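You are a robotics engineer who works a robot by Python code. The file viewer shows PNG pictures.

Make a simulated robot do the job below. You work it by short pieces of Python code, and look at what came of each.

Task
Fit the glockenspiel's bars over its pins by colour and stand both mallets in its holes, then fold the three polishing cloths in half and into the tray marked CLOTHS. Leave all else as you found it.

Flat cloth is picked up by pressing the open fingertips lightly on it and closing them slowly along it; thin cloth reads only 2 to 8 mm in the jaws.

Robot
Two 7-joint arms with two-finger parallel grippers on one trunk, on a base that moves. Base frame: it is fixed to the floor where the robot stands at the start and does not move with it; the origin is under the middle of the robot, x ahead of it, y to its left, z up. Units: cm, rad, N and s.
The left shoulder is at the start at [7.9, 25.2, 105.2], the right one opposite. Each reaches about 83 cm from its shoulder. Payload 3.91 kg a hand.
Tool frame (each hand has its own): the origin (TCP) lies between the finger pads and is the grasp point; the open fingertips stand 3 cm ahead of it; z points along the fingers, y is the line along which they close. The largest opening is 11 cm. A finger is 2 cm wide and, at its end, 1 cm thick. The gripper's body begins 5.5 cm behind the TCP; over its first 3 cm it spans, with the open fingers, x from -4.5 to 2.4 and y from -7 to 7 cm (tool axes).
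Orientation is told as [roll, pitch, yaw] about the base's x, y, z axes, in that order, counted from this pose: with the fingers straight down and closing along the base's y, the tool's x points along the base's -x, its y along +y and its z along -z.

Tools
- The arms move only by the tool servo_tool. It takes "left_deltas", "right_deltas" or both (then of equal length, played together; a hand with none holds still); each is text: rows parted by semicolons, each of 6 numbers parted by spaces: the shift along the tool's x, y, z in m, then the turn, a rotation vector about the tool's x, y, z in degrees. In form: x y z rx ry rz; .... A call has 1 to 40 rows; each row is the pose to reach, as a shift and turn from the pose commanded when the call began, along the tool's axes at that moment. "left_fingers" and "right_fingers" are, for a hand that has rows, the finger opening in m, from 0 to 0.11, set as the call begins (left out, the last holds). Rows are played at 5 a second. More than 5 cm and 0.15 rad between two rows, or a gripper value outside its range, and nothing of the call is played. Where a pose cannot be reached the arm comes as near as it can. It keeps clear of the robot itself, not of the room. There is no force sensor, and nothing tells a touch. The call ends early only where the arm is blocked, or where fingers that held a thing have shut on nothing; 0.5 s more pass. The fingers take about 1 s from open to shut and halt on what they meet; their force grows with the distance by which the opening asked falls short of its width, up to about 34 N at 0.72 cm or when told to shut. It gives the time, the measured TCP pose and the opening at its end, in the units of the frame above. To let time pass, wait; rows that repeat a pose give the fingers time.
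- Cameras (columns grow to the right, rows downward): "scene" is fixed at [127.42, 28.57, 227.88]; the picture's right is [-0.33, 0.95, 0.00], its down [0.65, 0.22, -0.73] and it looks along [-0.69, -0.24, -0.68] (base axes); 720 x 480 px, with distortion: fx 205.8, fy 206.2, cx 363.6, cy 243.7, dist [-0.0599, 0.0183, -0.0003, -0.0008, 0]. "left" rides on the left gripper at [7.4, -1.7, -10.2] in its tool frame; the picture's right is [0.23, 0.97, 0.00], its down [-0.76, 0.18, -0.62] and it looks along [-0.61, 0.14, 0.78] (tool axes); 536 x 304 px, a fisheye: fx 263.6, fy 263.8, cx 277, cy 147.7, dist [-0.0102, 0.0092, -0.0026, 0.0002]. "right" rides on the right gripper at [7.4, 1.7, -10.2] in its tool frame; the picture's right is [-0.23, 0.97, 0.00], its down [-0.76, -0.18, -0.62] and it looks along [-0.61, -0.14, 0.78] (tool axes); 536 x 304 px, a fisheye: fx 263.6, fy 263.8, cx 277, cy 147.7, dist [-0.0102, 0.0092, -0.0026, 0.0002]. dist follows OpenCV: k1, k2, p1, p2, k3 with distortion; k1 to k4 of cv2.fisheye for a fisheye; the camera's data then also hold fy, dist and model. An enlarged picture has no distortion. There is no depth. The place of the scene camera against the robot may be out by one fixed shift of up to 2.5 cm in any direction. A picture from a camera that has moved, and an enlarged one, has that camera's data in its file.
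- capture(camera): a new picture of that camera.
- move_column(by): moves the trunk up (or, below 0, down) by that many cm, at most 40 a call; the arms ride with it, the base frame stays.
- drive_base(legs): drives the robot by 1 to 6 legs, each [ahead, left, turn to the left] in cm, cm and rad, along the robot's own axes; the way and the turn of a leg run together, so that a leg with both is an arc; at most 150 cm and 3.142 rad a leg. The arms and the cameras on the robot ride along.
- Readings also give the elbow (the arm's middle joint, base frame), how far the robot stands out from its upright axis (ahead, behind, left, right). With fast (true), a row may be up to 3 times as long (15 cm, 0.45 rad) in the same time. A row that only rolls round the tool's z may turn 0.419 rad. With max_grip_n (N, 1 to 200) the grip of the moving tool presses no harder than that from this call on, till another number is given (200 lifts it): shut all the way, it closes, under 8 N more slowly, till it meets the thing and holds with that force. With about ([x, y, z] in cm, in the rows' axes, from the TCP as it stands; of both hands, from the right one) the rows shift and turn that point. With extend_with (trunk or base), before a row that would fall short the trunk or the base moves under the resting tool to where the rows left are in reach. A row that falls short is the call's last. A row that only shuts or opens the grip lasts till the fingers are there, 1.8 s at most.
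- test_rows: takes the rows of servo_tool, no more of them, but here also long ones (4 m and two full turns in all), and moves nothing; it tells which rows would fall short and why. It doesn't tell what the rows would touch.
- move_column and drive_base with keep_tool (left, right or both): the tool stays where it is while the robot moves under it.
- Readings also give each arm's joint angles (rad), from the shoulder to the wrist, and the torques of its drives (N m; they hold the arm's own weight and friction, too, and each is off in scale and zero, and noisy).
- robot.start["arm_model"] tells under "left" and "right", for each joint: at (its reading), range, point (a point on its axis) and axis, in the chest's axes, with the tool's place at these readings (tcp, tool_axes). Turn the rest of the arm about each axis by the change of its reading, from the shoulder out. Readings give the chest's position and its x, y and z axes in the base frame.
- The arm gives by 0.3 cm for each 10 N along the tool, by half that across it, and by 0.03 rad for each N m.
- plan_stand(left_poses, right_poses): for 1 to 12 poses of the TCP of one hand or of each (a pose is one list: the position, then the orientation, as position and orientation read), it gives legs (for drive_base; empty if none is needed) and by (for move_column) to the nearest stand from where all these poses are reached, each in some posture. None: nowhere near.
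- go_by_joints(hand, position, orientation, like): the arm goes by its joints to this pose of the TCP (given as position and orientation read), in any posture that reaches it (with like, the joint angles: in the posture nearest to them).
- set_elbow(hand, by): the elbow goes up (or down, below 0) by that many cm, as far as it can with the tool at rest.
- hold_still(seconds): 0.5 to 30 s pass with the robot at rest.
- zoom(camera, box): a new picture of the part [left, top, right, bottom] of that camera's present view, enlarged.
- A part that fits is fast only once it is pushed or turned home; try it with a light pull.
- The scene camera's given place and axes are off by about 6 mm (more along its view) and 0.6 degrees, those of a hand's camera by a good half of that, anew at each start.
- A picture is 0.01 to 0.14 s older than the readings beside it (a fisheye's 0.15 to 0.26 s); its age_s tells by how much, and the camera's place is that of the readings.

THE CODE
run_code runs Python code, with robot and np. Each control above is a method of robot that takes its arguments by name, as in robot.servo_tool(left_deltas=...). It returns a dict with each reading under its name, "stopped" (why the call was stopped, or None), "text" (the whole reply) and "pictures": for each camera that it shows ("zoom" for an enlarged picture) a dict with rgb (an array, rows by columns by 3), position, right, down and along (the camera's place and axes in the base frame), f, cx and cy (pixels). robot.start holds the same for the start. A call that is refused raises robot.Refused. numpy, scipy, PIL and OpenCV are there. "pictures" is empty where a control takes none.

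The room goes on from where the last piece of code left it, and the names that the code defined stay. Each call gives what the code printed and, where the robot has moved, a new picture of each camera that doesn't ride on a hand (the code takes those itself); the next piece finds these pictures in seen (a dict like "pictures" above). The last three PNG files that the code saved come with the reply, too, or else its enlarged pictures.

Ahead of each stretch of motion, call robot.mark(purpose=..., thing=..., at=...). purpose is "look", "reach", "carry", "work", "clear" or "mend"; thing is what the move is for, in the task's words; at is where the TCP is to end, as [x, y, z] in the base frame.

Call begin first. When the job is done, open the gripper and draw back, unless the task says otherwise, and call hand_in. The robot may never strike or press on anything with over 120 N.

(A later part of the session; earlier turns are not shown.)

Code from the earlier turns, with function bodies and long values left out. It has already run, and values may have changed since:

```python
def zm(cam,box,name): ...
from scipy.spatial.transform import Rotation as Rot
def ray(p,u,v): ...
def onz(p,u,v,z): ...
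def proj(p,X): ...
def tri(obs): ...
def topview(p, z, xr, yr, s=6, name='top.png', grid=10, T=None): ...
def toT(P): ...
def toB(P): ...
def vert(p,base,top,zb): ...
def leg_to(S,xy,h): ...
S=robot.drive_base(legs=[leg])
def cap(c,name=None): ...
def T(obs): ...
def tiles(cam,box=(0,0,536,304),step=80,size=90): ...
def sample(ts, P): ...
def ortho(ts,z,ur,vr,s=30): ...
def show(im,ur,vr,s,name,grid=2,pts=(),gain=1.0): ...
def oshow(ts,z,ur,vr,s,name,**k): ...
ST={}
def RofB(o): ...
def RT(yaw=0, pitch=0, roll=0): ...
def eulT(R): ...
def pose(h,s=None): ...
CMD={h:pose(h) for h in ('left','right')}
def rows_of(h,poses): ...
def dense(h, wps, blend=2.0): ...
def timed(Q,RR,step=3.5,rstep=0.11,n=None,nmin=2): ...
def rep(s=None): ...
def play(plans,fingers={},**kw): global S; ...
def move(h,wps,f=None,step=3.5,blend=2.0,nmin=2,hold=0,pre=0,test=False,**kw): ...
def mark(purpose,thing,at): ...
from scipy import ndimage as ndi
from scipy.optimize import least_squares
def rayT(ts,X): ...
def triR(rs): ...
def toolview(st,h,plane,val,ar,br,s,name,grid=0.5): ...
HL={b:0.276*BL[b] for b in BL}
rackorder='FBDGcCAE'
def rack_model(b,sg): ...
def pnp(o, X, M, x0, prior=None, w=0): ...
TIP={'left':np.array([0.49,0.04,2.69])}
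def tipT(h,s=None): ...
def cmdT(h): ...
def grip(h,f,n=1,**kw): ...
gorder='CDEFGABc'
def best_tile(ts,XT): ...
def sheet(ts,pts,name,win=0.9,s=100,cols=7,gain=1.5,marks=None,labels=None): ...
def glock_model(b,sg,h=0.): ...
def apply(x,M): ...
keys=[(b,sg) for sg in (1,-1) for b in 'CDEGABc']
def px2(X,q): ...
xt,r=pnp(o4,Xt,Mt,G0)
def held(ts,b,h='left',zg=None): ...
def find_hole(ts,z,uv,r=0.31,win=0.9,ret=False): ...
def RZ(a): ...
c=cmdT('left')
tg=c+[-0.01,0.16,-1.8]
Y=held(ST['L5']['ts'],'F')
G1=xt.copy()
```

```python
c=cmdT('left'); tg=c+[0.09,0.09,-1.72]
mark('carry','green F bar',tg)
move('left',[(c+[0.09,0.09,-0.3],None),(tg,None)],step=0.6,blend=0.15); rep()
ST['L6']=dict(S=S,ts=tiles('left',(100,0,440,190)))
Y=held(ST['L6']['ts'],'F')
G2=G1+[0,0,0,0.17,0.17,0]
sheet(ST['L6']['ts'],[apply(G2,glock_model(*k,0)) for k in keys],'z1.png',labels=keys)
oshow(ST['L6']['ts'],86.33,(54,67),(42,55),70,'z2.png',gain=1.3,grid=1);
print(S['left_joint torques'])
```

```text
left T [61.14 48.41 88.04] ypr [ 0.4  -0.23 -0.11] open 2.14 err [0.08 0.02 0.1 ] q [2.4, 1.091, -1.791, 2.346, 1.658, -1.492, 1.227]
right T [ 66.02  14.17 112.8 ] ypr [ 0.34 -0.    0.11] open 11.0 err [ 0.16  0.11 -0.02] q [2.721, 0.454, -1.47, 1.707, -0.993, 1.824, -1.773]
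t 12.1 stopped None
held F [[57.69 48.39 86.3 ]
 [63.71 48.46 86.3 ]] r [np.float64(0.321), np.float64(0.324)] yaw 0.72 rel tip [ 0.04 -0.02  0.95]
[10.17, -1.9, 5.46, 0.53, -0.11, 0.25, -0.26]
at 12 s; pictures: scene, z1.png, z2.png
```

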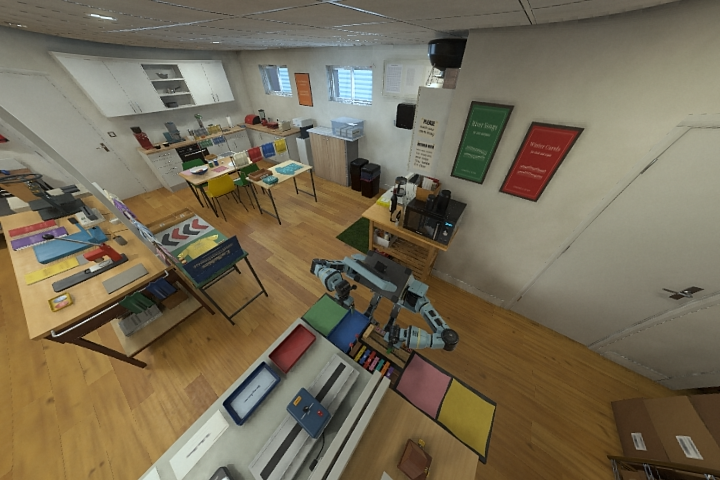

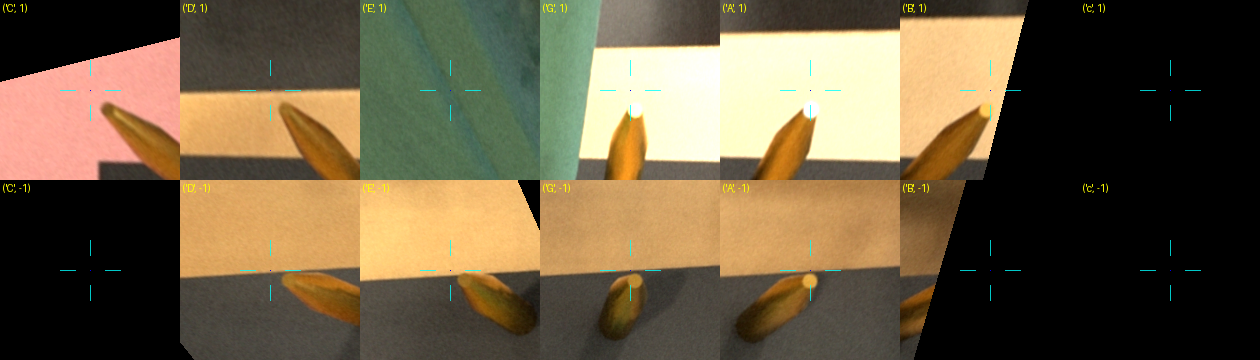

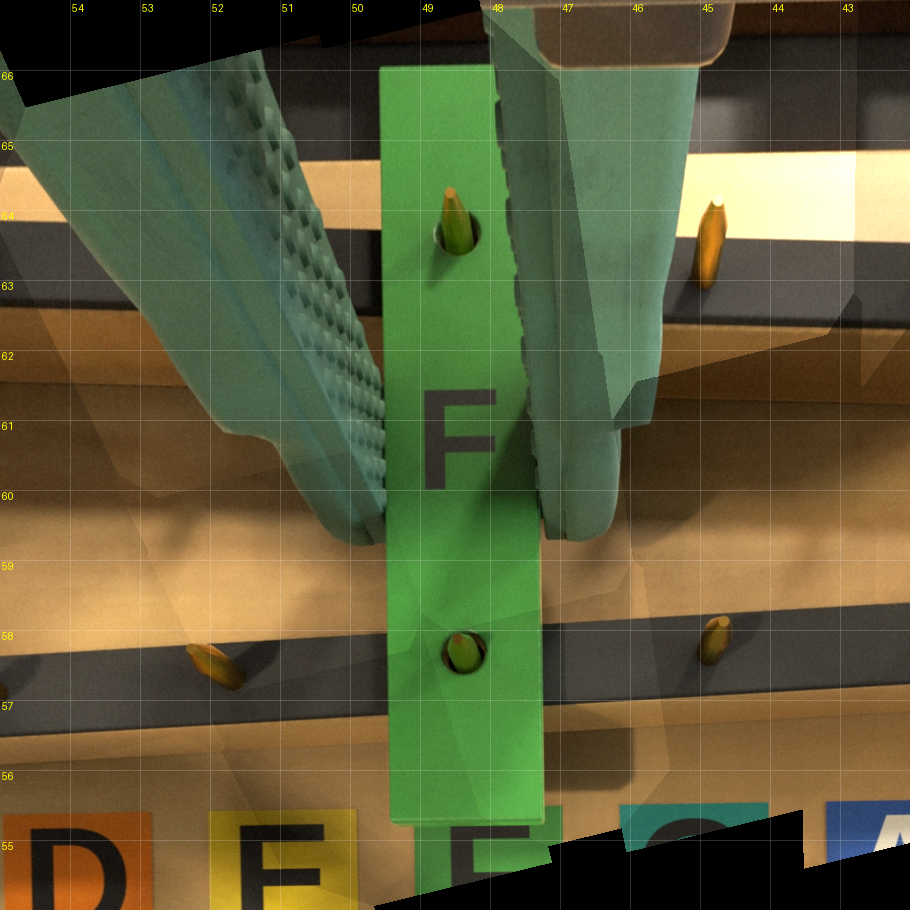

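```python
RK=np.array([0,0,np.radians(0.75),75.69,58.88,85.58])   # rack model pose (hole tops)
Rbar=RT(0.55)
def tcp_for_tip(h,tip,R):  # commanded TCP (table frame) that puts the fingertip centre at tip
    return np.array(tip,float)-toT(R@TIP[h])-np.array([0.08,0.03,-0.06])
def bar_centre(b): return apply(RK,np.array([0,-3.6*rackorder.index(b),0.]))
names=dict(C='red C bar',D='orange D bar',E='yellow E bar',F='green F bar',G='teal G bar',A='blue A bar',B='purple B bar',c='pink C bar')
def release_and_hover(prev,b):
    c=cmdT('left')
    mark('clear',names[prev],c+[0,0,3])
    grip('left',2.6)
    hv=tcp_for_tip('left',bar_centre(b)+[0,0,0.7],Rbar)
    mark('reach',names[b],hv-[0,0,1.65])
    top=max(c[2]+3.6,hv[2]+2.2)
    move('left',[([c[0],c[1],top],None),([hv[0],hv[1],top],Rbar),(hv,Rbar)],step=3,blend=1.8,hold=1); rep()
def see_bar(b,name='z1.png'):
    ts=tiles('left',(215,10,350,190)); ST['pick'+b]=dict(S=S,ts=ts)
    bc=bar_centre(b); o=toT(ts[0]['position'])
    Xs=[find_hole(ts,bc[2],(bc[0]+sg*HL[b],bc[1])) for sg in (-1,1)]
    X=np.array([x for x,r in Xs]); k=2*HL[b]/np.linalg.norm(X[1]-X[0]); Y=o+(X-o)*k
    print('bar',b,X,'r',[round(r,3) for x,r in Xs],'z by scale',Y[0,2].round(2),'yaw',np.degrees(np.arctan2(*(X[1]-X[0])[1::-1])).round(2),'tip',tipT('left'),'d',X.mean(0)-tipT('left'))
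    oshow(ts,bc[2],(bc[0]-6,bc[0]+6),(bc[1]-4,bc[1]+4),45,name,gain=1.4,grid=1,pts=X)
    return X
release_and_hover('F','B'); XB=see_bar('B')
```

```text
left T [76.23 55.26 88.94] ypr [ 0.4   0.11 -0.29] open 2.54 err [ 0.08  0.05 -0.09] q [2.365, 0.958, -1.785, 1.723, 1.695, -1.517, 0.737]
right T [ 66.03  14.17 112.79] ypr [ 0.34 -0.    0.11] open 11.0 err [ 0.17  0.11 -0.03] q [2.723, 0.454, -1.47, 1.705, -0.991, 1.826, -1.773]
t 15.1 stopped None
bar B [[73.14 55.16 85.58]
 [78.1  55.25 85.58]] r [0.295, 0.3] z by scale 85.32 yaw 1.09 tip [75.73 55.29 86.25] d [-0.12 -0.08 -0.67]
at 15 s; pictures: scene, z1.png
```

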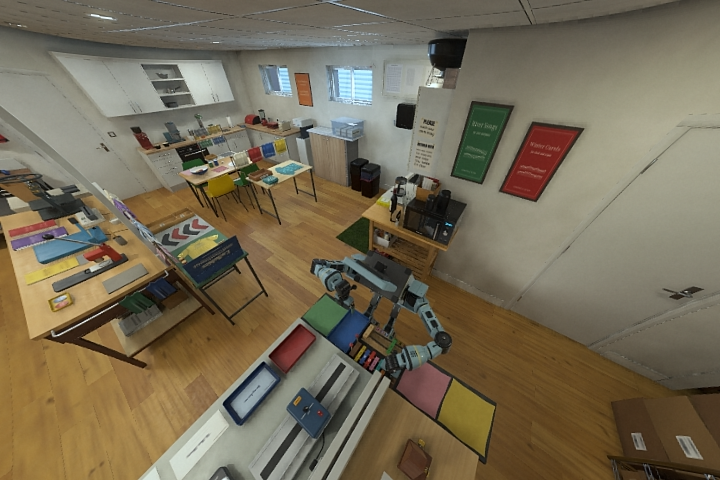

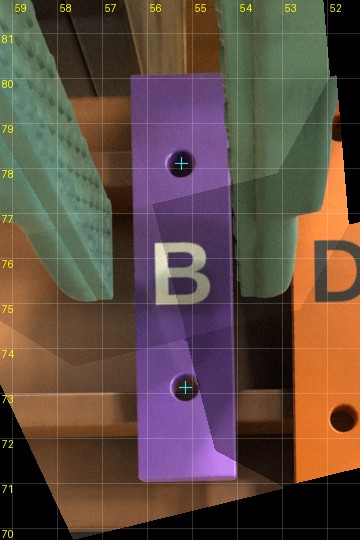

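```python
S=robot.hold_still(seconds=0.5); rep()
XB=see_bar('B')
```

```text
left T [76.22 55.26 88.95] ypr [ 0.4   0.   -0.29] open 2.54 err [ 0.07  0.05 -0.08] q [2.365, 0.958, -1.785, 1.724, 1.695, -1.515, 0.738]
right T [ 66.03  14.17 112.78] ypr [ 0.34 -0.    0.11] open 11.0 err [ 0.17  0.11 -0.04] q [2.723, 0.454, -1.47, 1.705, -0.991, 1.826, -1.773]
t 15.6 stopped None
bar B [[73.21 55.2  85.58]
 [78.24 55.3  85.58]] r [0.298, 0.301] z by scale 85.5 yaw 1.09 tip [75.73 55.29 86.26] d [-0.   -0.03 -0.68]
at 16 s; pictures: scene, z1.png
```

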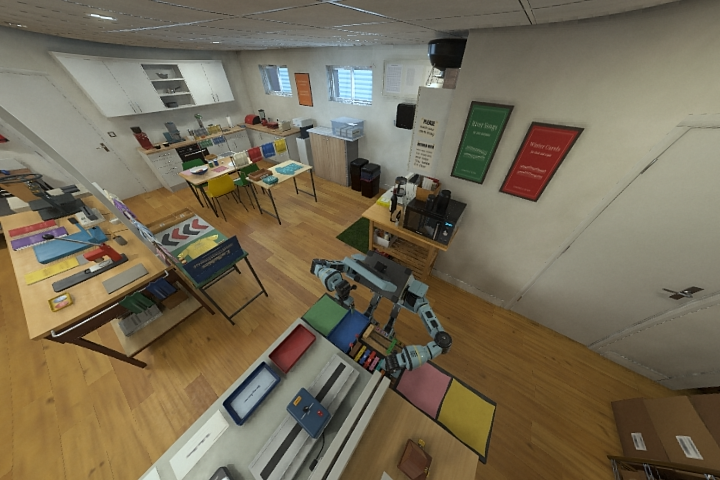

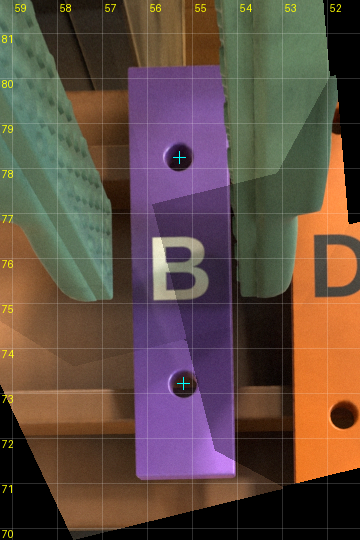

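```python
GK=np.array([0,0,np.radians(0.84),60.66,48.43,87.13])  # pin tips
def slot_centre(b): return apply(GK,np.array([0,-3.6*(gorder.index(b)-3),0.]))
def grip_and_carry(b,gap=0.35):
    grip('left',0)
    print('opening',S['left_opening'])
    c=cmdT('left')
    hv=tcp_for_tip('left',slot_centre(b)+[0,0,gap+0.5-0.95],Rbar)
    mark('carry',names[b],hv-[0,0,1.3+gap])
    top=hv[2]+2.0
    move('left',[([c[0],c[1],top],None),([hv[0],hv[1],top],Rbar),(hv,Rbar)],step=3,blend=1.8,hold=2); rep()
def see_slot(b):
    ts=tiles('left',(100,0,440,190)); ST['slot'+b]=dict(S=S,ts=ts)
    Y=held(ts,b); i=gorder.index(b)
    print('pins',[apply(GK,glock_model(b,sg)) for sg in (-1,1)])
    nb=[gorder[j] for j in (i-2,i-1,i+1,i+2) if 0<=j<8]
    ks=[(q,sg) for sg in (1,-1) for q in nb]
    sheet(ts,[apply(GK,glock_model(*k,0)) for k in ks],'z1.png',labels=ks,cols=len(nb),gain=1.2)
    return Y
c=cmdT('left'); move('left',[(c+[0,-0.02,-1.68],None)],step=1.0)
grip_and_carry('B'); Y=see_slot('B')
```

```text
opening 2.14
left T [61.29 37.62 89.74] ypr [ 0.29 -0.17 -0.29] open 2.14 err [ 0.06  0.06 -0.04] q [2.433, 0.723, -1.752, 2.278, 1.74, -1.436, 1.513]
right T [ 66.03  14.17 112.79] ypr [ 0.34 -0.    0.11] open 11.0 err [ 0.17  0.11 -0.03] q [2.723, 0.454, -1.47, 1.705, -0.991, 1.826, -1.773]
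t 20.4 stopped None
held B [[58.27 37.58 88.  ]
 [63.33 37.65 88.  ]] r [np.float64(0.305), np.float64(0.316)] yaw 0.85 rel tip [-0.01 -0.03  0.95]
pins [array([58.29, 37.59, 87.13]), array([63.35, 37.67, 87.13])]
at 20 s; pictures: scene, z1.png
```

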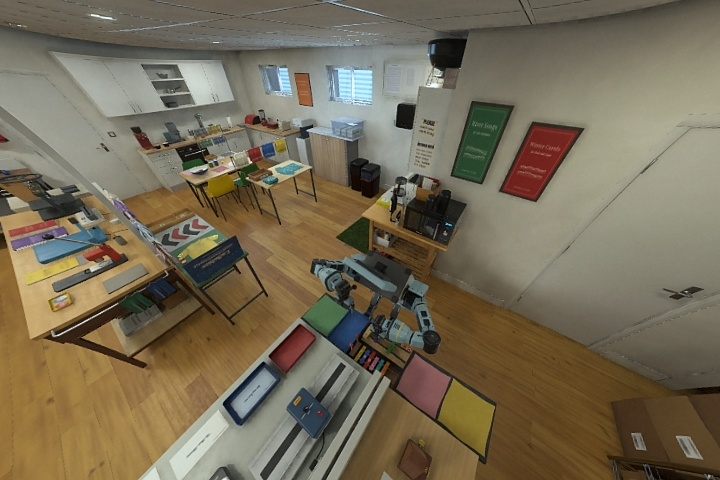

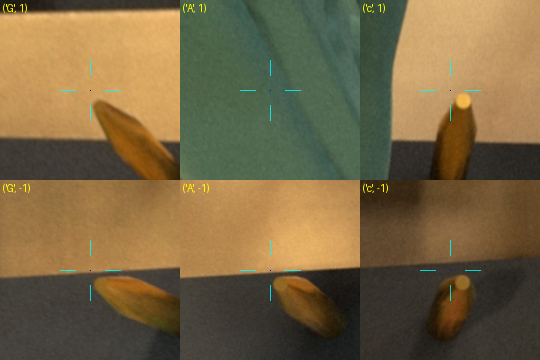

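```python
def seat(b,du,dv,Y,dyaw=0,press=0.15):
    c=cmdT('left'); dz=Y[0,2]-0.5-(GK[5]-1.3)+press; tg=c+[du,dv,-dz]
    mark('carry',names[b],tg)
    R=RZ(dyaw)@CMD['left'][1]
    move('left',[(c+[du,dv,-0.25],R),(tg,R)],step=0.6,blend=0.15); rep()
    ts=tiles('left',(190,10,370,190)); ST['seat'+b]=dict(S=S,ts=ts)
    t=tipT('left')
    oshow(ts,86.33,(t[0]-6.5,t[0]+6.5),(t[1]-5.5,t[1]+5.5),50,'z2.png',gain=1.3,grid=0)
    print('tip',t)
seat('B',-0.11,-0.10,Y)
```

```text
left T [61.21 37.54 88.06] ypr [0.4  0.   0.11] open 2.16 err [0.09 0.07 0.1 ] q [2.4, 0.714, -1.775, 2.281, 1.695, -1.422, 1.527]
right T [ 66.02  14.17 112.8 ] ypr [ 0.34 -0.    0.11] open 11.0 err [ 0.16  0.11 -0.02] q [2.723, 0.454, -1.47, 1.705, -0.991, 1.826, -1.773]
t 21.6 stopped None
tip [60.72 37.58 85.37]
at 22 s; pictures: scene, z2.png
```

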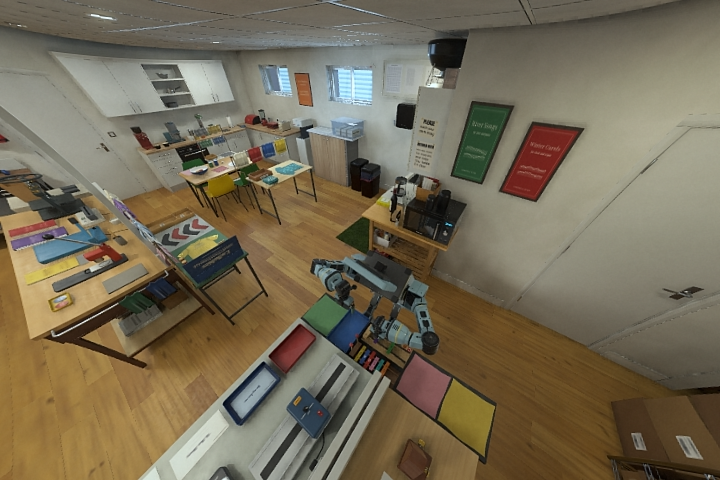

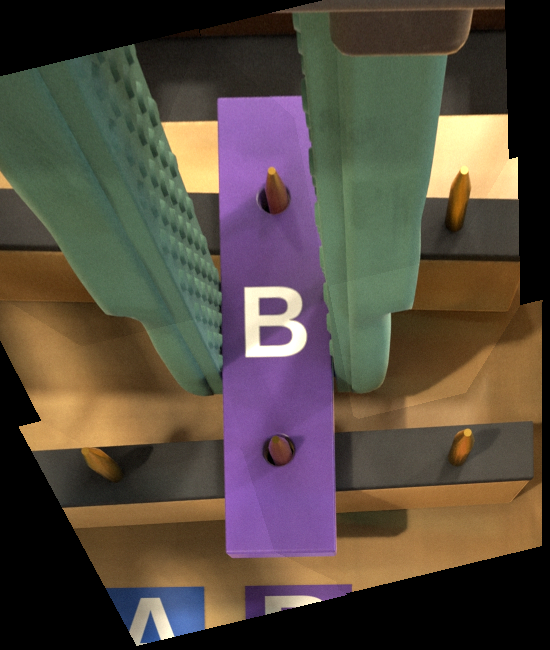

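```python
def timed2(Q,RR,step=3.0,rstep=0.11,slow_end=(0,1),slow_start=(0,1),acc=0.9):
    # speed-limited profile in cm per row, with slow zones (length, step) at the ends
    dl=np.linalg.norm(np.diff(Q,axis=0),axis=1); dr=(RR[:-1].inv()*RR[1:]).magnitude()
    ds=np.maximum(dl,dr/rstep*step)+1e-9; s=np.r_[0,np.cumsum(ds)]; L=s[-1]
    g=np.linspace(0,L,2001); v=np.full(g.shape,step)
    v=np.minimum(v,np.sqrt(slow_end[1]**2+2*acc*np.clip(L-slow_end[0]-g,0,None))) if slow_end[0]>0 else v
    v=np.minimum(v,np.sqrt(slow_start[1]**2+2*acc*np.clip(g-slow_start[0],0,None))) if slow_start[0]>0 else v
    v=np.minimum(v,np.sqrt(2*acc*g+0.04)); v=np.minimum(v,np.sqrt(2*acc*(L-g)+0.04))
    t=np.r_[0,np.cumsum(np.diff(g)/(0.5*(v[1:]+v[:-1])))]
    return s,g,t
def sample_path(Q,RR,n=None,**k):
    s,g,t=timed2(Q,RR,**k); need=max(2,int(np.ceil(t[-1])))
    n=n or need
    ss=np.interp(np.arange(1,n+1)/n*t[-1],t,g)
    out=[]
    for x in ss:
        i=int(np.clip(np.searchsorted(s,x-1e-9),0,len(s)-1))
        out.append((np.array([np.interp(x,s,Q[:,j]) for j in range(3)]),RR[i].as_matrix()))
    out[-1]=(Q[-1],RR[len(Q)-1].as_matrix())
    return out,need
def go(h,wps,f=None,blend=2.0,hold=0,test=False,kw={},**k):
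    ps,_=sample_path(*dense(h,wps,blend),**k); ps=ps+[ps[-1]]*hold
    if test: print(len(ps),robot.test_rows(**{h+'_deltas':rows_of(h,ps)})['text']); return
    return play({h:ps},{} if f is None else {h:f},**kw)
RKoff=np.array([0.,-0.02,0.]); GKoff={}
def release_and_pick(prev,b):
    c=cmdT('left')
    mark('clear',names[prev],c+[0,0,3])
    grip('left',2.6)
    tg=tcp_for_tip('left',bar_centre(b)+RKoff+[0,0,-0.97],Rbar)
    mark('reach',names[b],tg)
    top=c[2]+3.8
    go('left',[([c[0],c[1],top],None),([tg[0],tg[1],top],Rbar),(tg,Rbar)],step=3.5,blend=1.8,slow_end=(2.0,0.7),slow_start=(1.0,0.9),hold=1); rep()
    return see_bar(b)
X=release_and_pick('B','D')
```

```text
left T [76.26 51.66 87.29] ypr [0.4  0.29 0.23] open 2.54 err [ 0.06  0.06 -0.07] q [2.339, 0.885, -1.794, 1.744, 1.679, -1.482, 0.829]
right T [ 66.04  14.17 112.78] ypr [ 0.34 -0.    0.11] open 11.0 err [ 0.18  0.11 -0.04] q [2.723, 0.452, -1.47, 1.703, -0.991, 1.827, -1.773]
t 25.3 stopped None
bar D [[72.4  51.59 85.58]
 [78.77 51.69 85.58]] r [0.29, 0.286] z by scale 85.21 yaw 0.91 tip [75.75 51.71 84.6 ] d [-0.17 -0.06  0.98]
at 25 s; pictures: scene, z1.png
```

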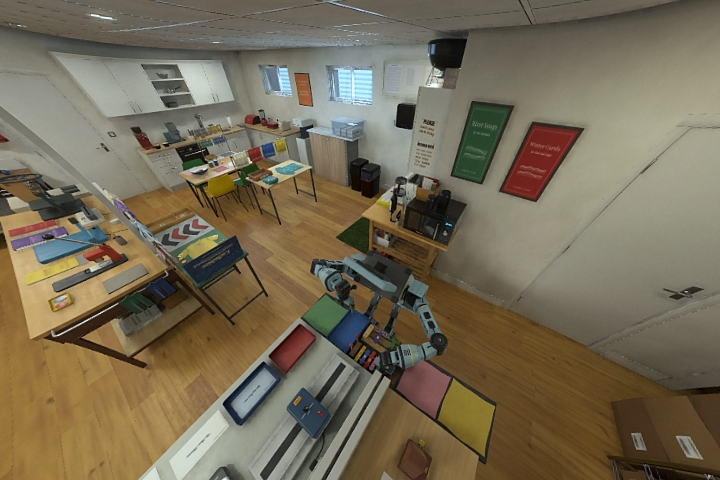

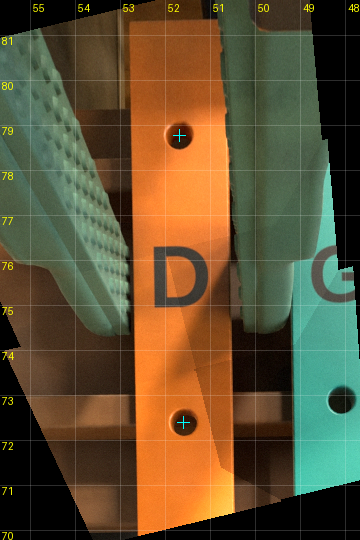

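```python
def grip_and_carry(b,off=(0,0),gap=0.35):
    grip('left',0)
    print('opening',S['left_opening'])
    c=cmdT('left')
    hv=tcp_for_tip('left',slot_centre(b)+[off[0],off[1],gap+0.5-0.95],Rbar)
    mark('carry',names[b],hv-[0,0,1.3+gap])
    top=hv[2]+1.6
    go('left',[([c[0],c[1],top],None),([hv[0],hv[1],top],Rbar),(hv,Rbar)],step=3.5,blend=1.8,slow_start=(1.0,0.9),slow_end=(0.5,0.5),hold=2); rep()
grip_and_carry('D',off=(0.05,0.05)); Y=see_slot('D')
```

```text
opening 2.16
left T [61.1  55.66 89.73] ypr [ 0.52  0.   -0.06] open 2.16 err [ 0.08  0.04 -0.05] q [2.442, 1.311, -1.773, 2.304, 1.684, -1.583, 0.977]
right T [ 66.04  14.17 112.78] ypr [ 0.34 -0.    0.11] open 11.0 err [ 0.18  0.11 -0.04] q [2.719, 0.454, -1.471, 1.707, -0.993, 1.824, -1.773]
t 28.8 stopped None
held D [[57.35 55.59 87.96]
 [63.91 55.7  87.96]] r [np.float64(0.301), np.float64(0.315)] yaw 0.96 rel tip [ 0.02 -0.04  0.92]
pins [array([57.27, 55.58, 87.13]), array([63.84, 55.68, 87.13])]
at 29 s; pictures: scene, z1.png
```

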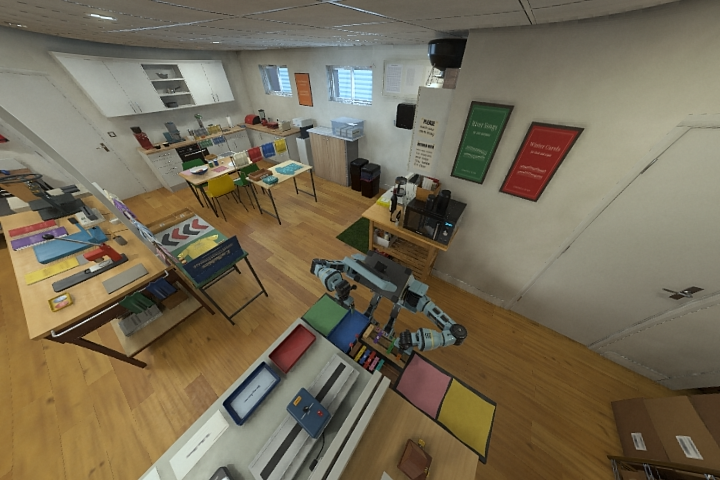

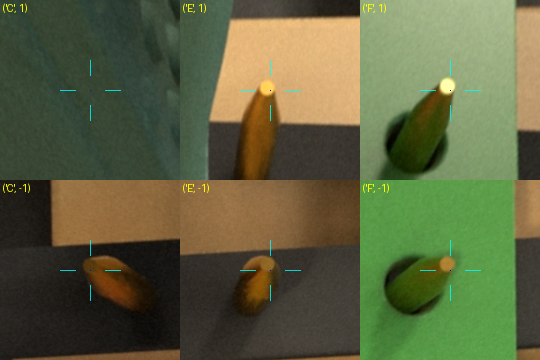

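```python
seat('D',-0.03,0.0,Y)
```

```text
left T [61.03 55.67 88.03] ypr [ 0.52 -0.11  0.  ] open 2.16 err [0.05 0.05 0.03] q [2.402, 1.314, -1.789, 2.311, 1.639, -1.55, 0.981]
right T [ 66.03  14.17 112.79] ypr [ 0.34 -0.    0.11] open 11.0 err [ 0.17  0.11 -0.03] q [2.719, 0.454, -1.471, 1.707, -0.993, 1.824, -1.773]
t 30.0 stopped None
tip [60.55 55.7  85.34]
at 30 s; pictures: scene, z2.png
```

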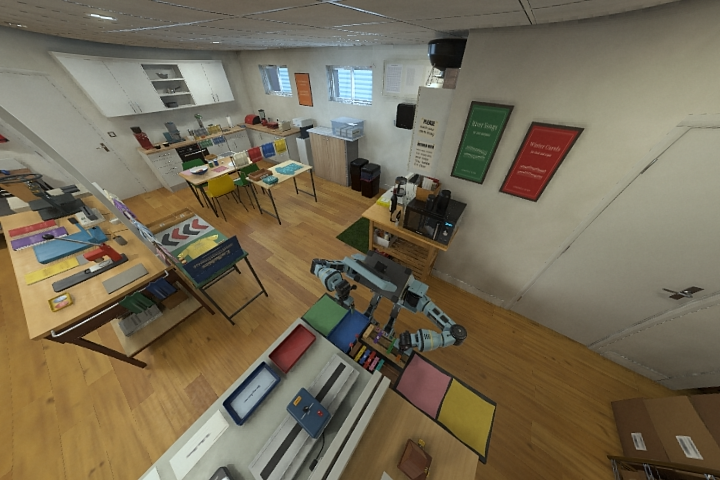

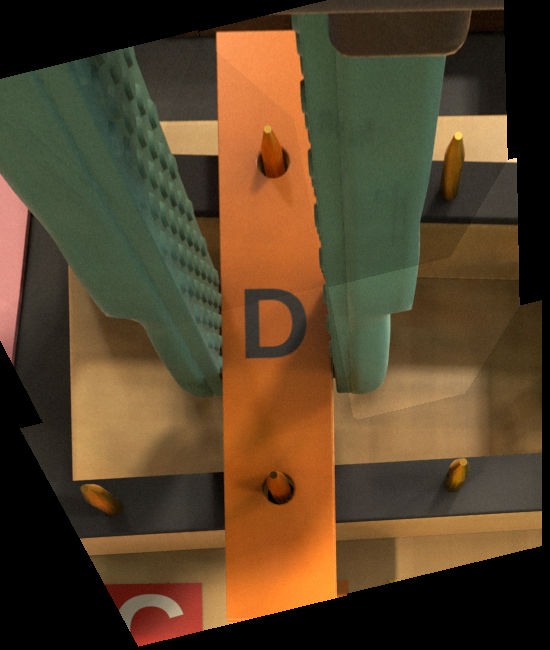

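```python
def goff(b):
    v=slot_centre(b)[1]; return np.array([-0.14+0.0106*(v-37.6)-0.02,-0.11+0.0072*(v-37.6)])
def pick_check(b,X):
    o=toT(ST['pick'+b]['ts'][0]['position']); k=2*HL[b]/np.linalg.norm(X[1]-X[0]); Y=(o+(X-o)*k).mean(0)
    d=Y-tipT('left'); print('scale-corrected d',d); return d
X=release_and_pick('D','G'); d=pick_check('G',X)
if abs(d[1])<0.15 and abs(d[0])<0.3:
    grip_and_carry('G',off=goff('G')); Y=see_slot('G')
```

```text
left T [76.33 48.06 87.31] ypr [0.4 0.  0. ] open 2.56 err [ 0.09  0.06 -0.05] q [2.339, 0.808, -1.799, 1.751, 1.688, -1.461, 0.909]
right T [ 66.03  14.17 112.78] ypr [ 0.34 -0.    0.11] open 11.0 err [ 0.17  0.11 -0.04] q [2.721, 0.454, -1.471, 1.707, -0.993, 1.824, -1.773]
t 33.6 stopped None
bar G [[72.9  48.   85.58]
 [78.52 48.09 85.58]] r [0.301, 0.309] z by scale 85.44 yaw 0.95 tip [75.84 48.09 84.62] d [-0.13 -0.05  0.96]
scale-corrected d [-0.05 -0.03  0.82]
opening 2.14
left T [61.1  44.78 89.73] ypr [ 0.4  -0.06 -0.11] open 2.14 err [ 0.06  0.07 -0.05] q [2.447, 0.969, -1.777, 2.335, 1.723, -1.484, 1.333]
right T [ 66.04  14.17 112.79] ypr [ 0.34 -0.    0.11] open 11.0 err [ 0.18  0.11 -0.03] q [2.721, 0.454, -1.47, 1.705, -0.991, 1.824, -1.773]
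t 37.1 stopped None
held G [[57.7  44.74 88.  ]
 [63.38 44.82 88.  ]] r [np.float64(0.303), np.float64(0.317)] yaw 0.8 rel tip [-0.07 -0.04  0.96]
pins [array([57.87, 44.79, 87.13]), array([63.55, 44.87, 87.13])]
at 37 s; pictures: scene, z1.png
```

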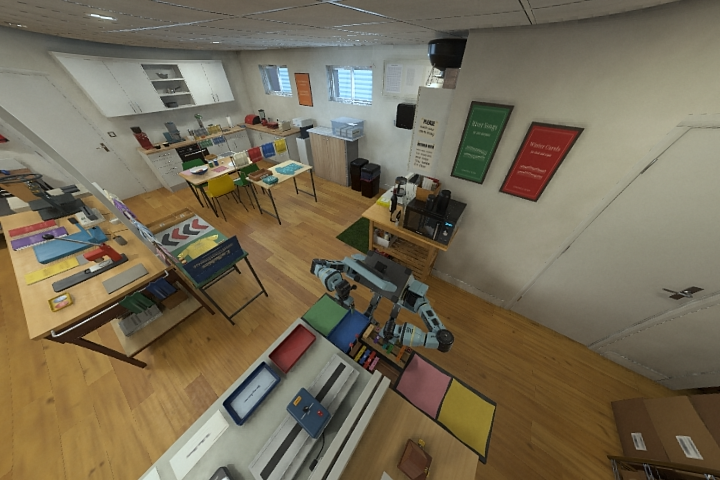

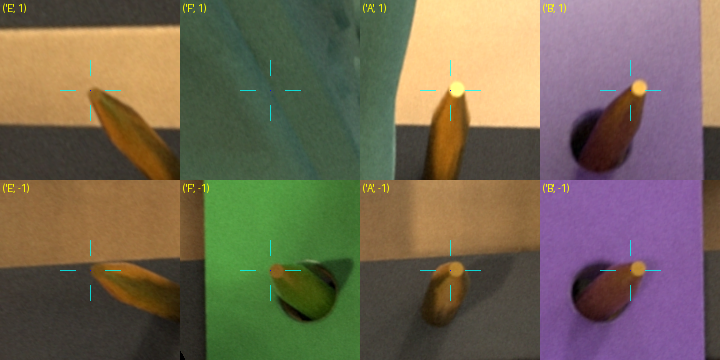

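```python
seat('G',0.16,-0.015,Y)
```

```text
left T [61.32 44.79 88.05] ypr [ 0.4  -0.06 -0.11] open 2.14 err [0.12 0.09 0.09] q [2.407, 0.965, -1.796, 2.334, 1.672, -1.461, 1.335]
right T [ 66.02  14.17 112.79] ypr [ 0.34 -0.    0.11] open 11.0 err [ 0.16  0.11 -0.03] q [2.721, 0.454, -1.47, 1.705, -0.991, 1.824, -1.773]
t 38.5 stopped None
tip [60.84 44.82 85.36]
at 39 s; pictures: scene, z2.png
```

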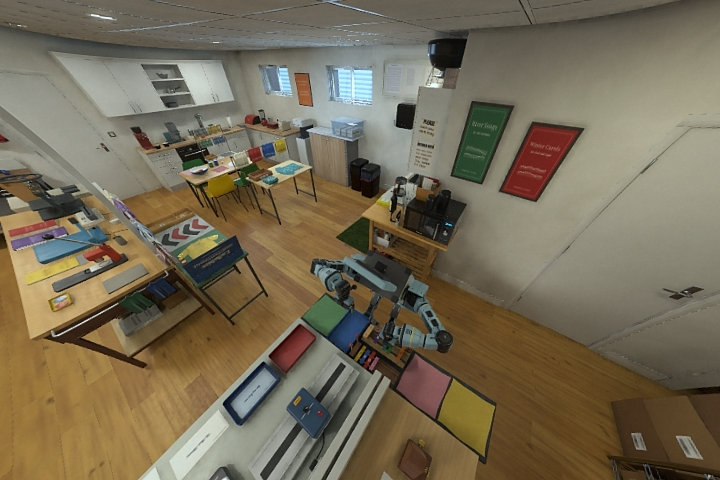

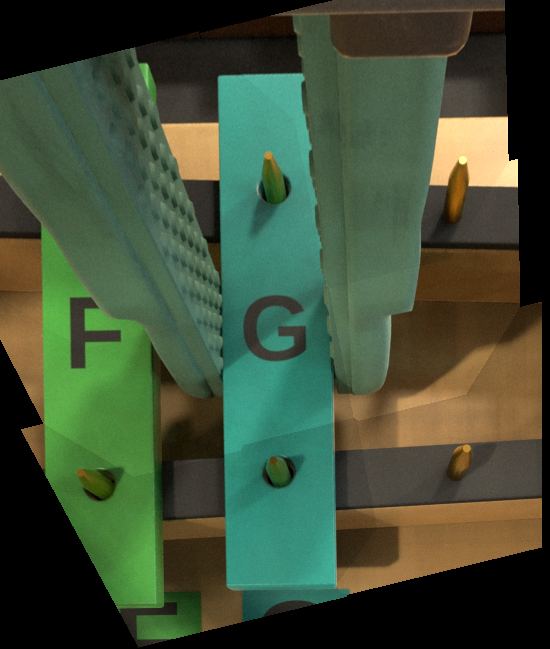

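```python
RKoff=np.array([-0.05,-0.03,0.])
X=release_and_pick('G','c'); d=pick_check('c',X)
if abs(d[1])<0.15 and abs(d[0])<0.3:
    grip_and_carry('c',off=(-0.1,-0.13)); Y=see_slot('c')
    oshow(ST['slotc']['ts'],87.2,(54,68),(26,39),60,'z2.png',gain=1.1,grid=1)
```

```text
left T [76.36 44.4  87.29] ypr [0.4  0.11 0.  ] open 2.54 err [ 0.12  0.01 -0.07] q [2.323, 0.724, -1.791, 1.742, 1.689, -1.452, 0.984]
right T [ 66.04  14.16 112.78] ypr [ 0.34 -0.    0.11] open 11.0 err [ 0.18  0.1  -0.04] q [2.716, 0.456, -1.473, 1.712, -0.995, 1.819, -1.773]
t 42.3 stopped None
bar c [[73.37 44.33 85.58]
 [78.27 44.41 85.58]] r [0.305, 0.312] z by scale 85.55 yaw 0.85 tip [75.86 44.44 84.6 ] d [-0.04 -0.07  0.98]
scale-corrected d [-0.03 -0.06  0.95]
opening 2.14
left T [61.26 33.82 89.75] ypr [ 0.34 -0.06  0.  ] open 2.14 err [ 0.08 -0.01 -0.03] q [2.424, 0.593, -1.738, 2.227, 1.749, -1.422, 1.59]
right T [ 66.04  14.16 112.79] ypr [ 0.34 -0.    0.11] open 11.0 err [ 0.18  0.1  -0.03] q [2.721, 0.454, -1.47, 1.705, -0.991, 1.826, -1.773]
t 46.0 stopped None
held c [[58.25 33.79 88.05]
 [63.17 33.87 88.05]] r [np.float64(0.303), np.float64(0.316)] yaw 0.92 rel tip [-0.06 -0.03  0.99]
pins [array([58.41, 34.  , 87.13]), array([63.33, 34.07, 87.13])]
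at 46 s; pictures: scene, z1.png, z2.png
```

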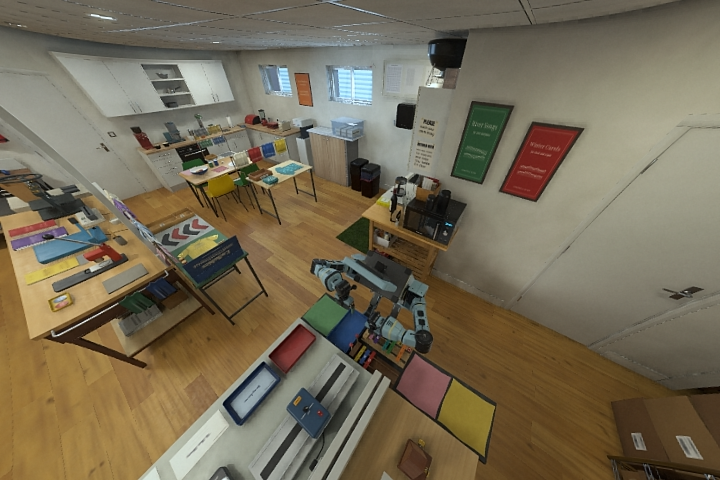

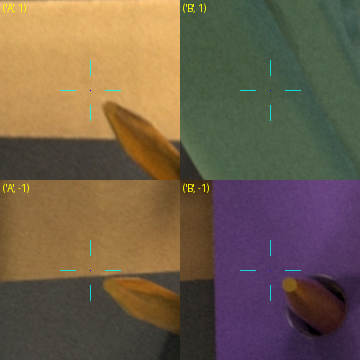

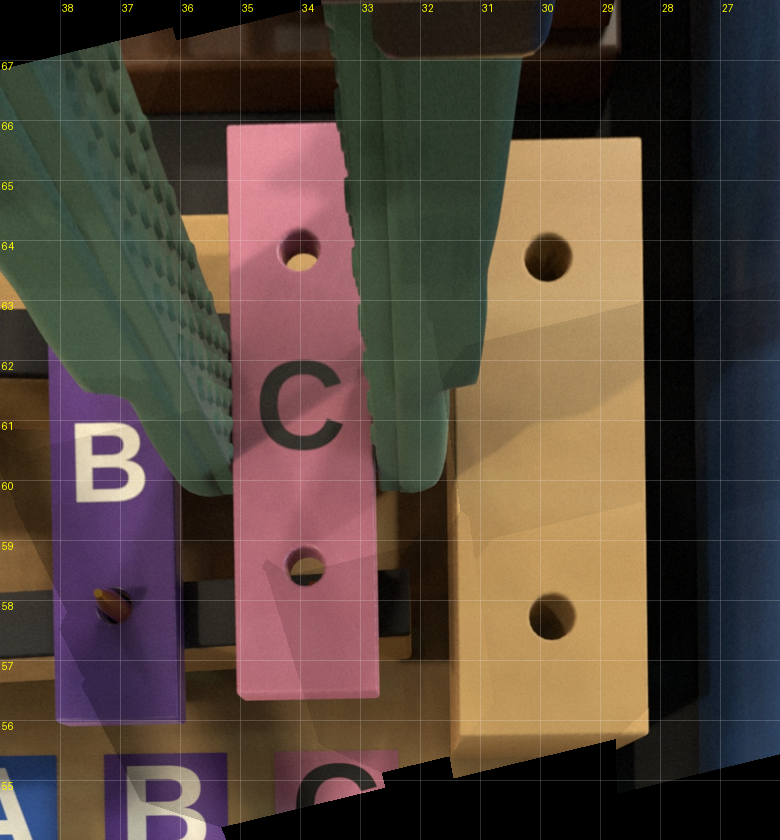

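```python
BH=[find_hole(ST['slotc']['ts'],87.2,uv,r=0.4,win=1.0) for uv in [(57.73,29.8),(63.72,29.87)]]; print(BH)
seat('c',-0.01,0.02,Y)
```

```text
[(array([57.73, 29.8 , 87.2 ]), 0.38722575137558046), (array([63.72, 29.87, 87.2 ]), 0.4002242529188441)]
left T [61.27 33.89 88.07] ypr [ 0.4  -0.17  0.  ] open 2.14 err [0.1  0.03 0.16] q [2.391, 0.592, -1.763, 2.232, 1.7, -1.405, 1.6]
right T [ 66.02  14.18 112.8 ] ypr [ 0.34 -0.    0.11] open 11.0 err [ 0.15  0.12 -0.02] q [2.721, 0.454, -1.47, 1.705, -0.991, 1.826, -1.773]
t 47.2 stopped None
tip [60.79 33.92 85.38]
at 47 s; pictures: scene, z2.png
```

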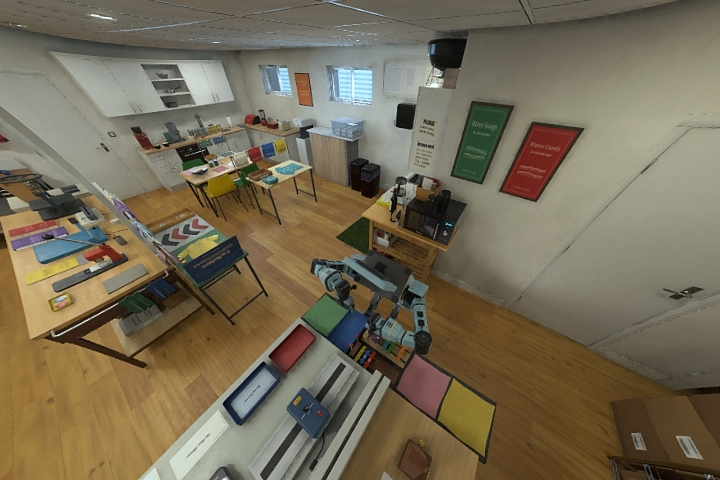

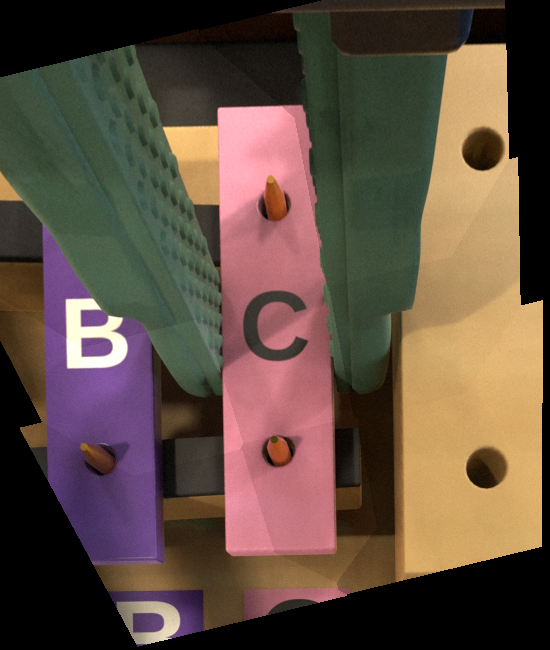

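```python
def release_and_pick(prev,b,via=None):
    c=cmdT('left')
    mark('clear',names[prev],c+[0,0,3])
    grip('left',2.6)
    tg=tcp_for_tip('left',bar_centre(b)+RKoff+[0,0,-0.97],Rbar)
    mark('reach',names[b],tg)
    top=c[2]+3.8
    W=[([c[0],c[1],top],None)]+([([via[0],via[1],top],Rbar)] if via else [])+[([tg[0],tg[1],top],Rbar),(tg,Rbar)]
    go('left',W,step=3.5,blend=1.8,slow_end=(2.0,0.7),slow_start=(1.0,0.9),hold=1); rep()
    return see_bar(b)
RKoff=np.array([-0.09,-0.06,0.])
X=release_and_pick('c','C',via=(68,39.8)); d=pick_check('C',X)
ST['pickCw']=dict(S=S,ts=tiles('left',(0,0,260,304)))
cap('left','z3.png')
Zs=zm('scene',[345,320,405,380],'z2.png')
```

```text
left T [76.32 40.8  87.29] ypr [0.4 0.  0. ] open 2.54 err [ 0.08  0.04 -0.07] q [2.328, 0.642, -1.777, 1.73, 1.7, -1.454, 1.054]
right T [ 66.04  14.17 112.78] ypr [ 0.34 -0.    0.11] open 11.0 err [ 0.18  0.11 -0.04] q [2.724, 0.452, -1.468, 1.702, -0.99, 1.827, -1.773]
t 50.8 stopped None
bar C [[72.21 40.72 85.58]
 [79.05 40.82 85.58]] r [0.298, 0.286] z by scale 85.4 yaw 0.9 tip [75.83 40.83 84.6 ] d [-0.2  -0.06  0.98]
scale-corrected d [-0.1  -0.03  0.8 ]
at 51 s; pictures: scene, z1.png, z3.png, z2.png
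```

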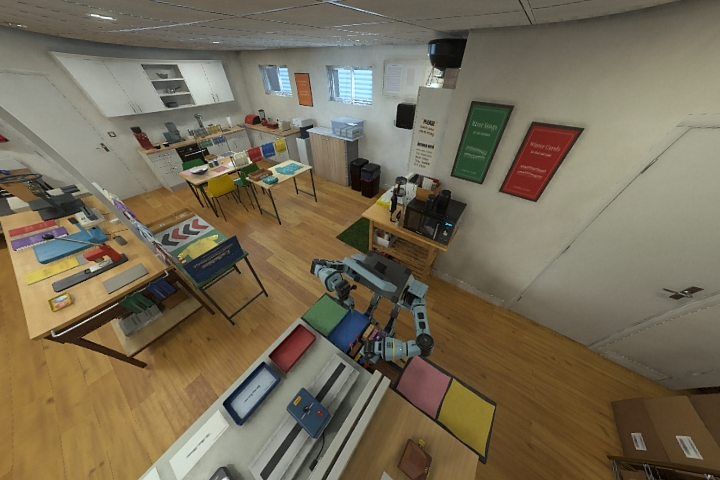

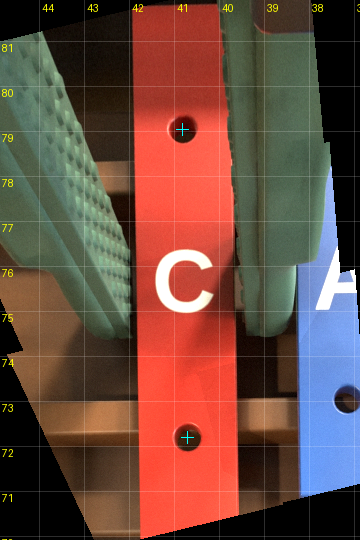

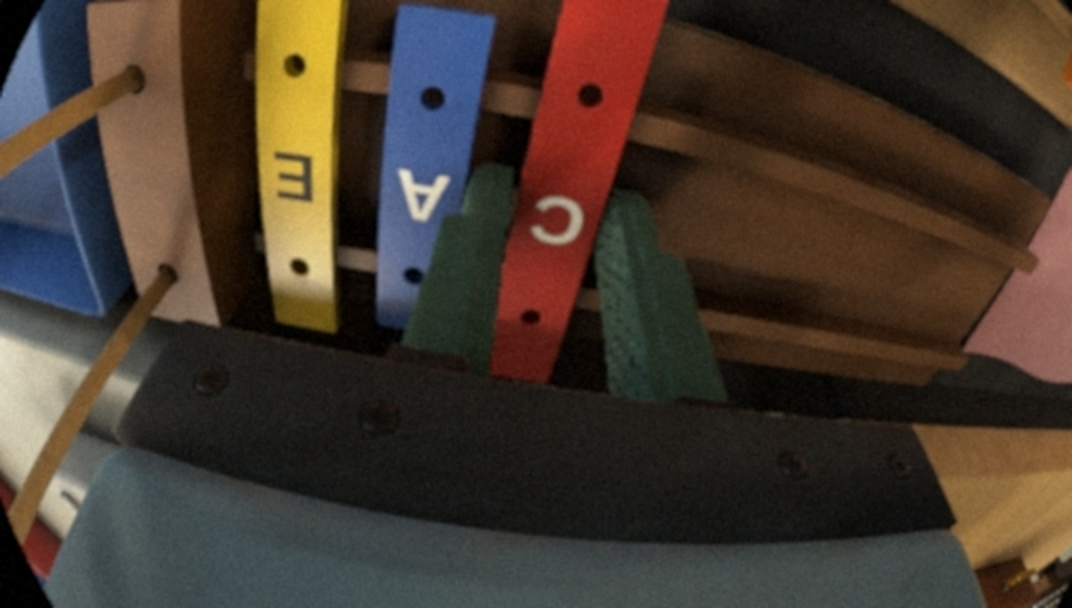

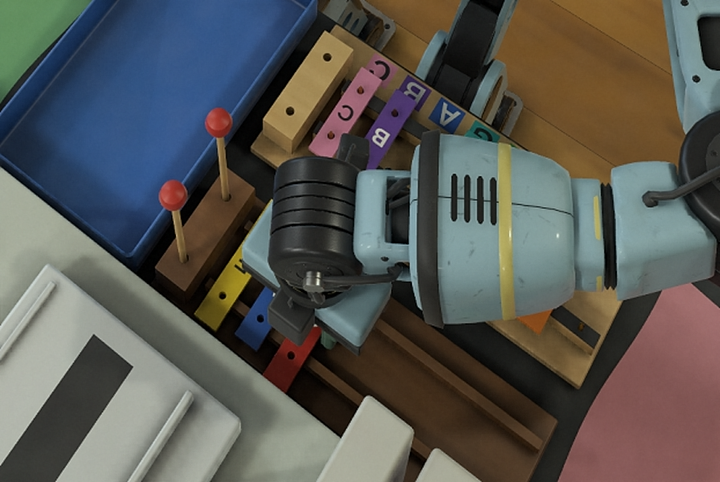

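```python
Lc=cap('left'); pL,RL=pose('left')
def tool_on(p,u,v,axis,val,h='left'):
    o,d=ray(p,u,v); P,R=pose(h); o=R.T@(o-P); d=R.T@d
    return o+d*(val-o[axis])/d[axis]
for nm,uv in dict(railBR=(185,322),railBL=(912,427),railTR=(118,432),railTL=(955,522),boxR=(122,450),boxL=(950,530)).items():
    u,v=uv[0]/2-0.25,uv[1]/2-0.25
    print(nm,tool_on(Lc,u,v,2,-5.8),tool_on(Lc,u,v,0,2.4+0.45))
oshow(ST['pickCw']['ts'],87.2,(68,84),(24,40),50,'z2.png',gain=1.3,grid=1)
Rc=zm('right',[380,40,536,200],'z3.png')
grip_and_carry('C',off=(0.15,0.05)); Y=see_slot('C')
```

```text
railBR [ 2.47 -5.58 -5.8 ] [ 2.85 -5.28 -6.14]
railBL [ 2.68  5.66 -5.8 ] [ 2.85  5.4  -5.96]
railTR [-1.36 -8.58 -5.8 ] [ 2.85 -5.26 -7.88]
railTL [-1.05 11.44 -5.8 ] [ 2.85  5.38 -7.8 ]
boxR [-2.14 -8.84 -5.8 ] [ 2.85 -5.09 -8.06]
boxL [-1.52 11.75 -5.8 ] [ 2.85  5.17 -7.92]
opening 2.14
left T [61.16 59.28 89.71] ypr [ 0.52 -0.06  0.  ] open 2.14 err [ 0.1   0.06 -0.07] q [2.449, 1.401, -1.772, 2.264, 1.67, -1.614, 0.85]
right T [ 66.04  14.17 112.79] ypr [ 0.34 -0.    0.11] open 11.0 err [ 0.18  0.11 -0.03] q [2.723, 0.454, -1.47, 1.705, -0.991, 1.826, -1.773]
t 54.7 stopped None
held C [[57.16 59.24 87.98]
 [64.11 59.35 87.98]] r [np.float64(0.31), np.float64(0.317)] yaw 0.94 rel tip [-0.04 -0.02  0.97]
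pins [array([57.02, 59.18, 87.13]), array([63.98, 59.28, 87.13])]
at 55 s; pictures: scene, z2.png, z3.png, z1.png
```

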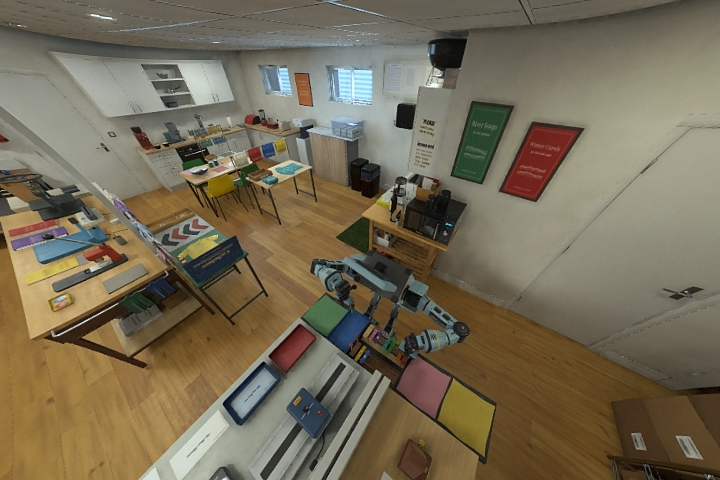

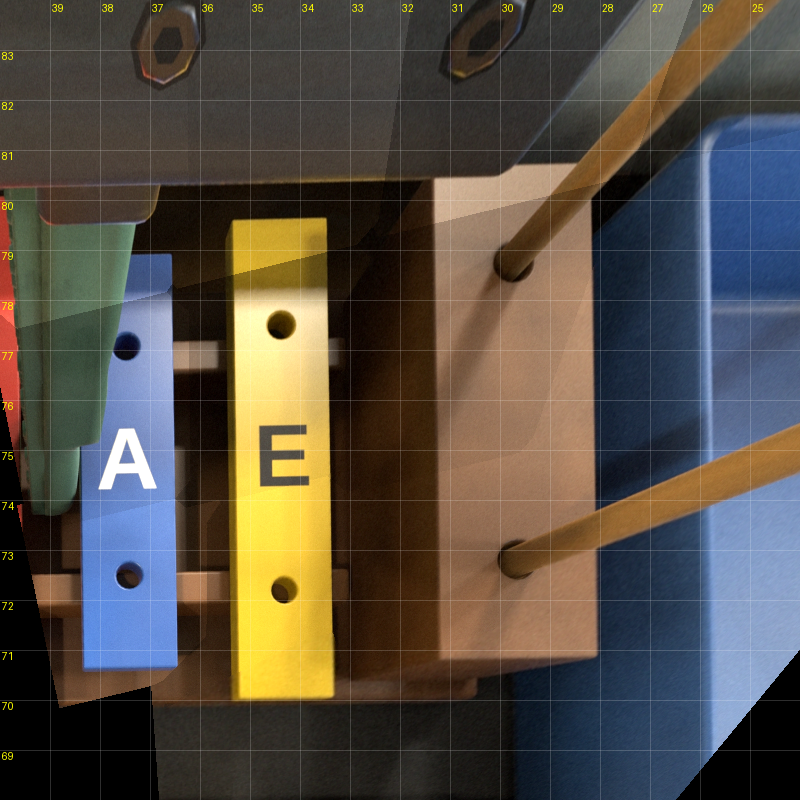

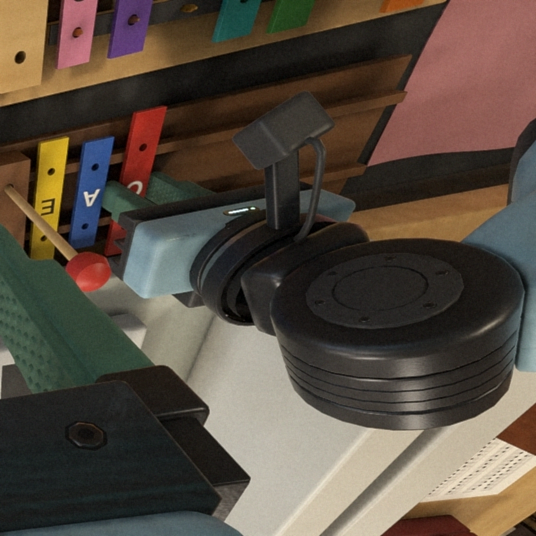

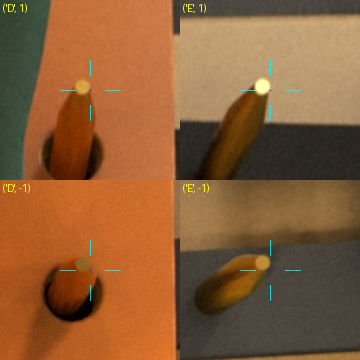

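```python
seat('C',-0.08,0.015,Y)
Rm=zm('right',[365,40,455,130],'z1.png')
Zm=zm('scene',[345,325,385,365],'z3.png')
print({k:v for k,v in Zm.items() if k!='rgb'})
```

```text
left T [61.06 59.29 88.02] ypr [ 0.52 -0.06  0.11] open 2.16 err [0.08 0.06 0.04] q [2.409, 1.407, -1.787, 2.271, 1.63, -1.576, 0.852]
right T [ 66.03  14.17 112.79] ypr [ 0.34 -0.    0.11] open 11.0 err [ 0.17  0.11 -0.03] q [2.723, 0.454, -1.47, 1.705, -0.991, 1.826, -1.773]
t 55.9 stopped None
tip [60.58 59.33 85.33]
{'position': array([127.42,  28.57, 227.88]), 'right': array([-0.33,  0.95,  0.  ]), 'down': array([ 0.65,  0.22, -0.73]), 'along': array([-0.69, -0.24, -0.68]), 'f': 2378.5, 'cx': 342.6, 'cy': -946.5, 'age_s': 0.026}
at 56 s; pictures: scene, z2.png, z1.png, z3.png
```

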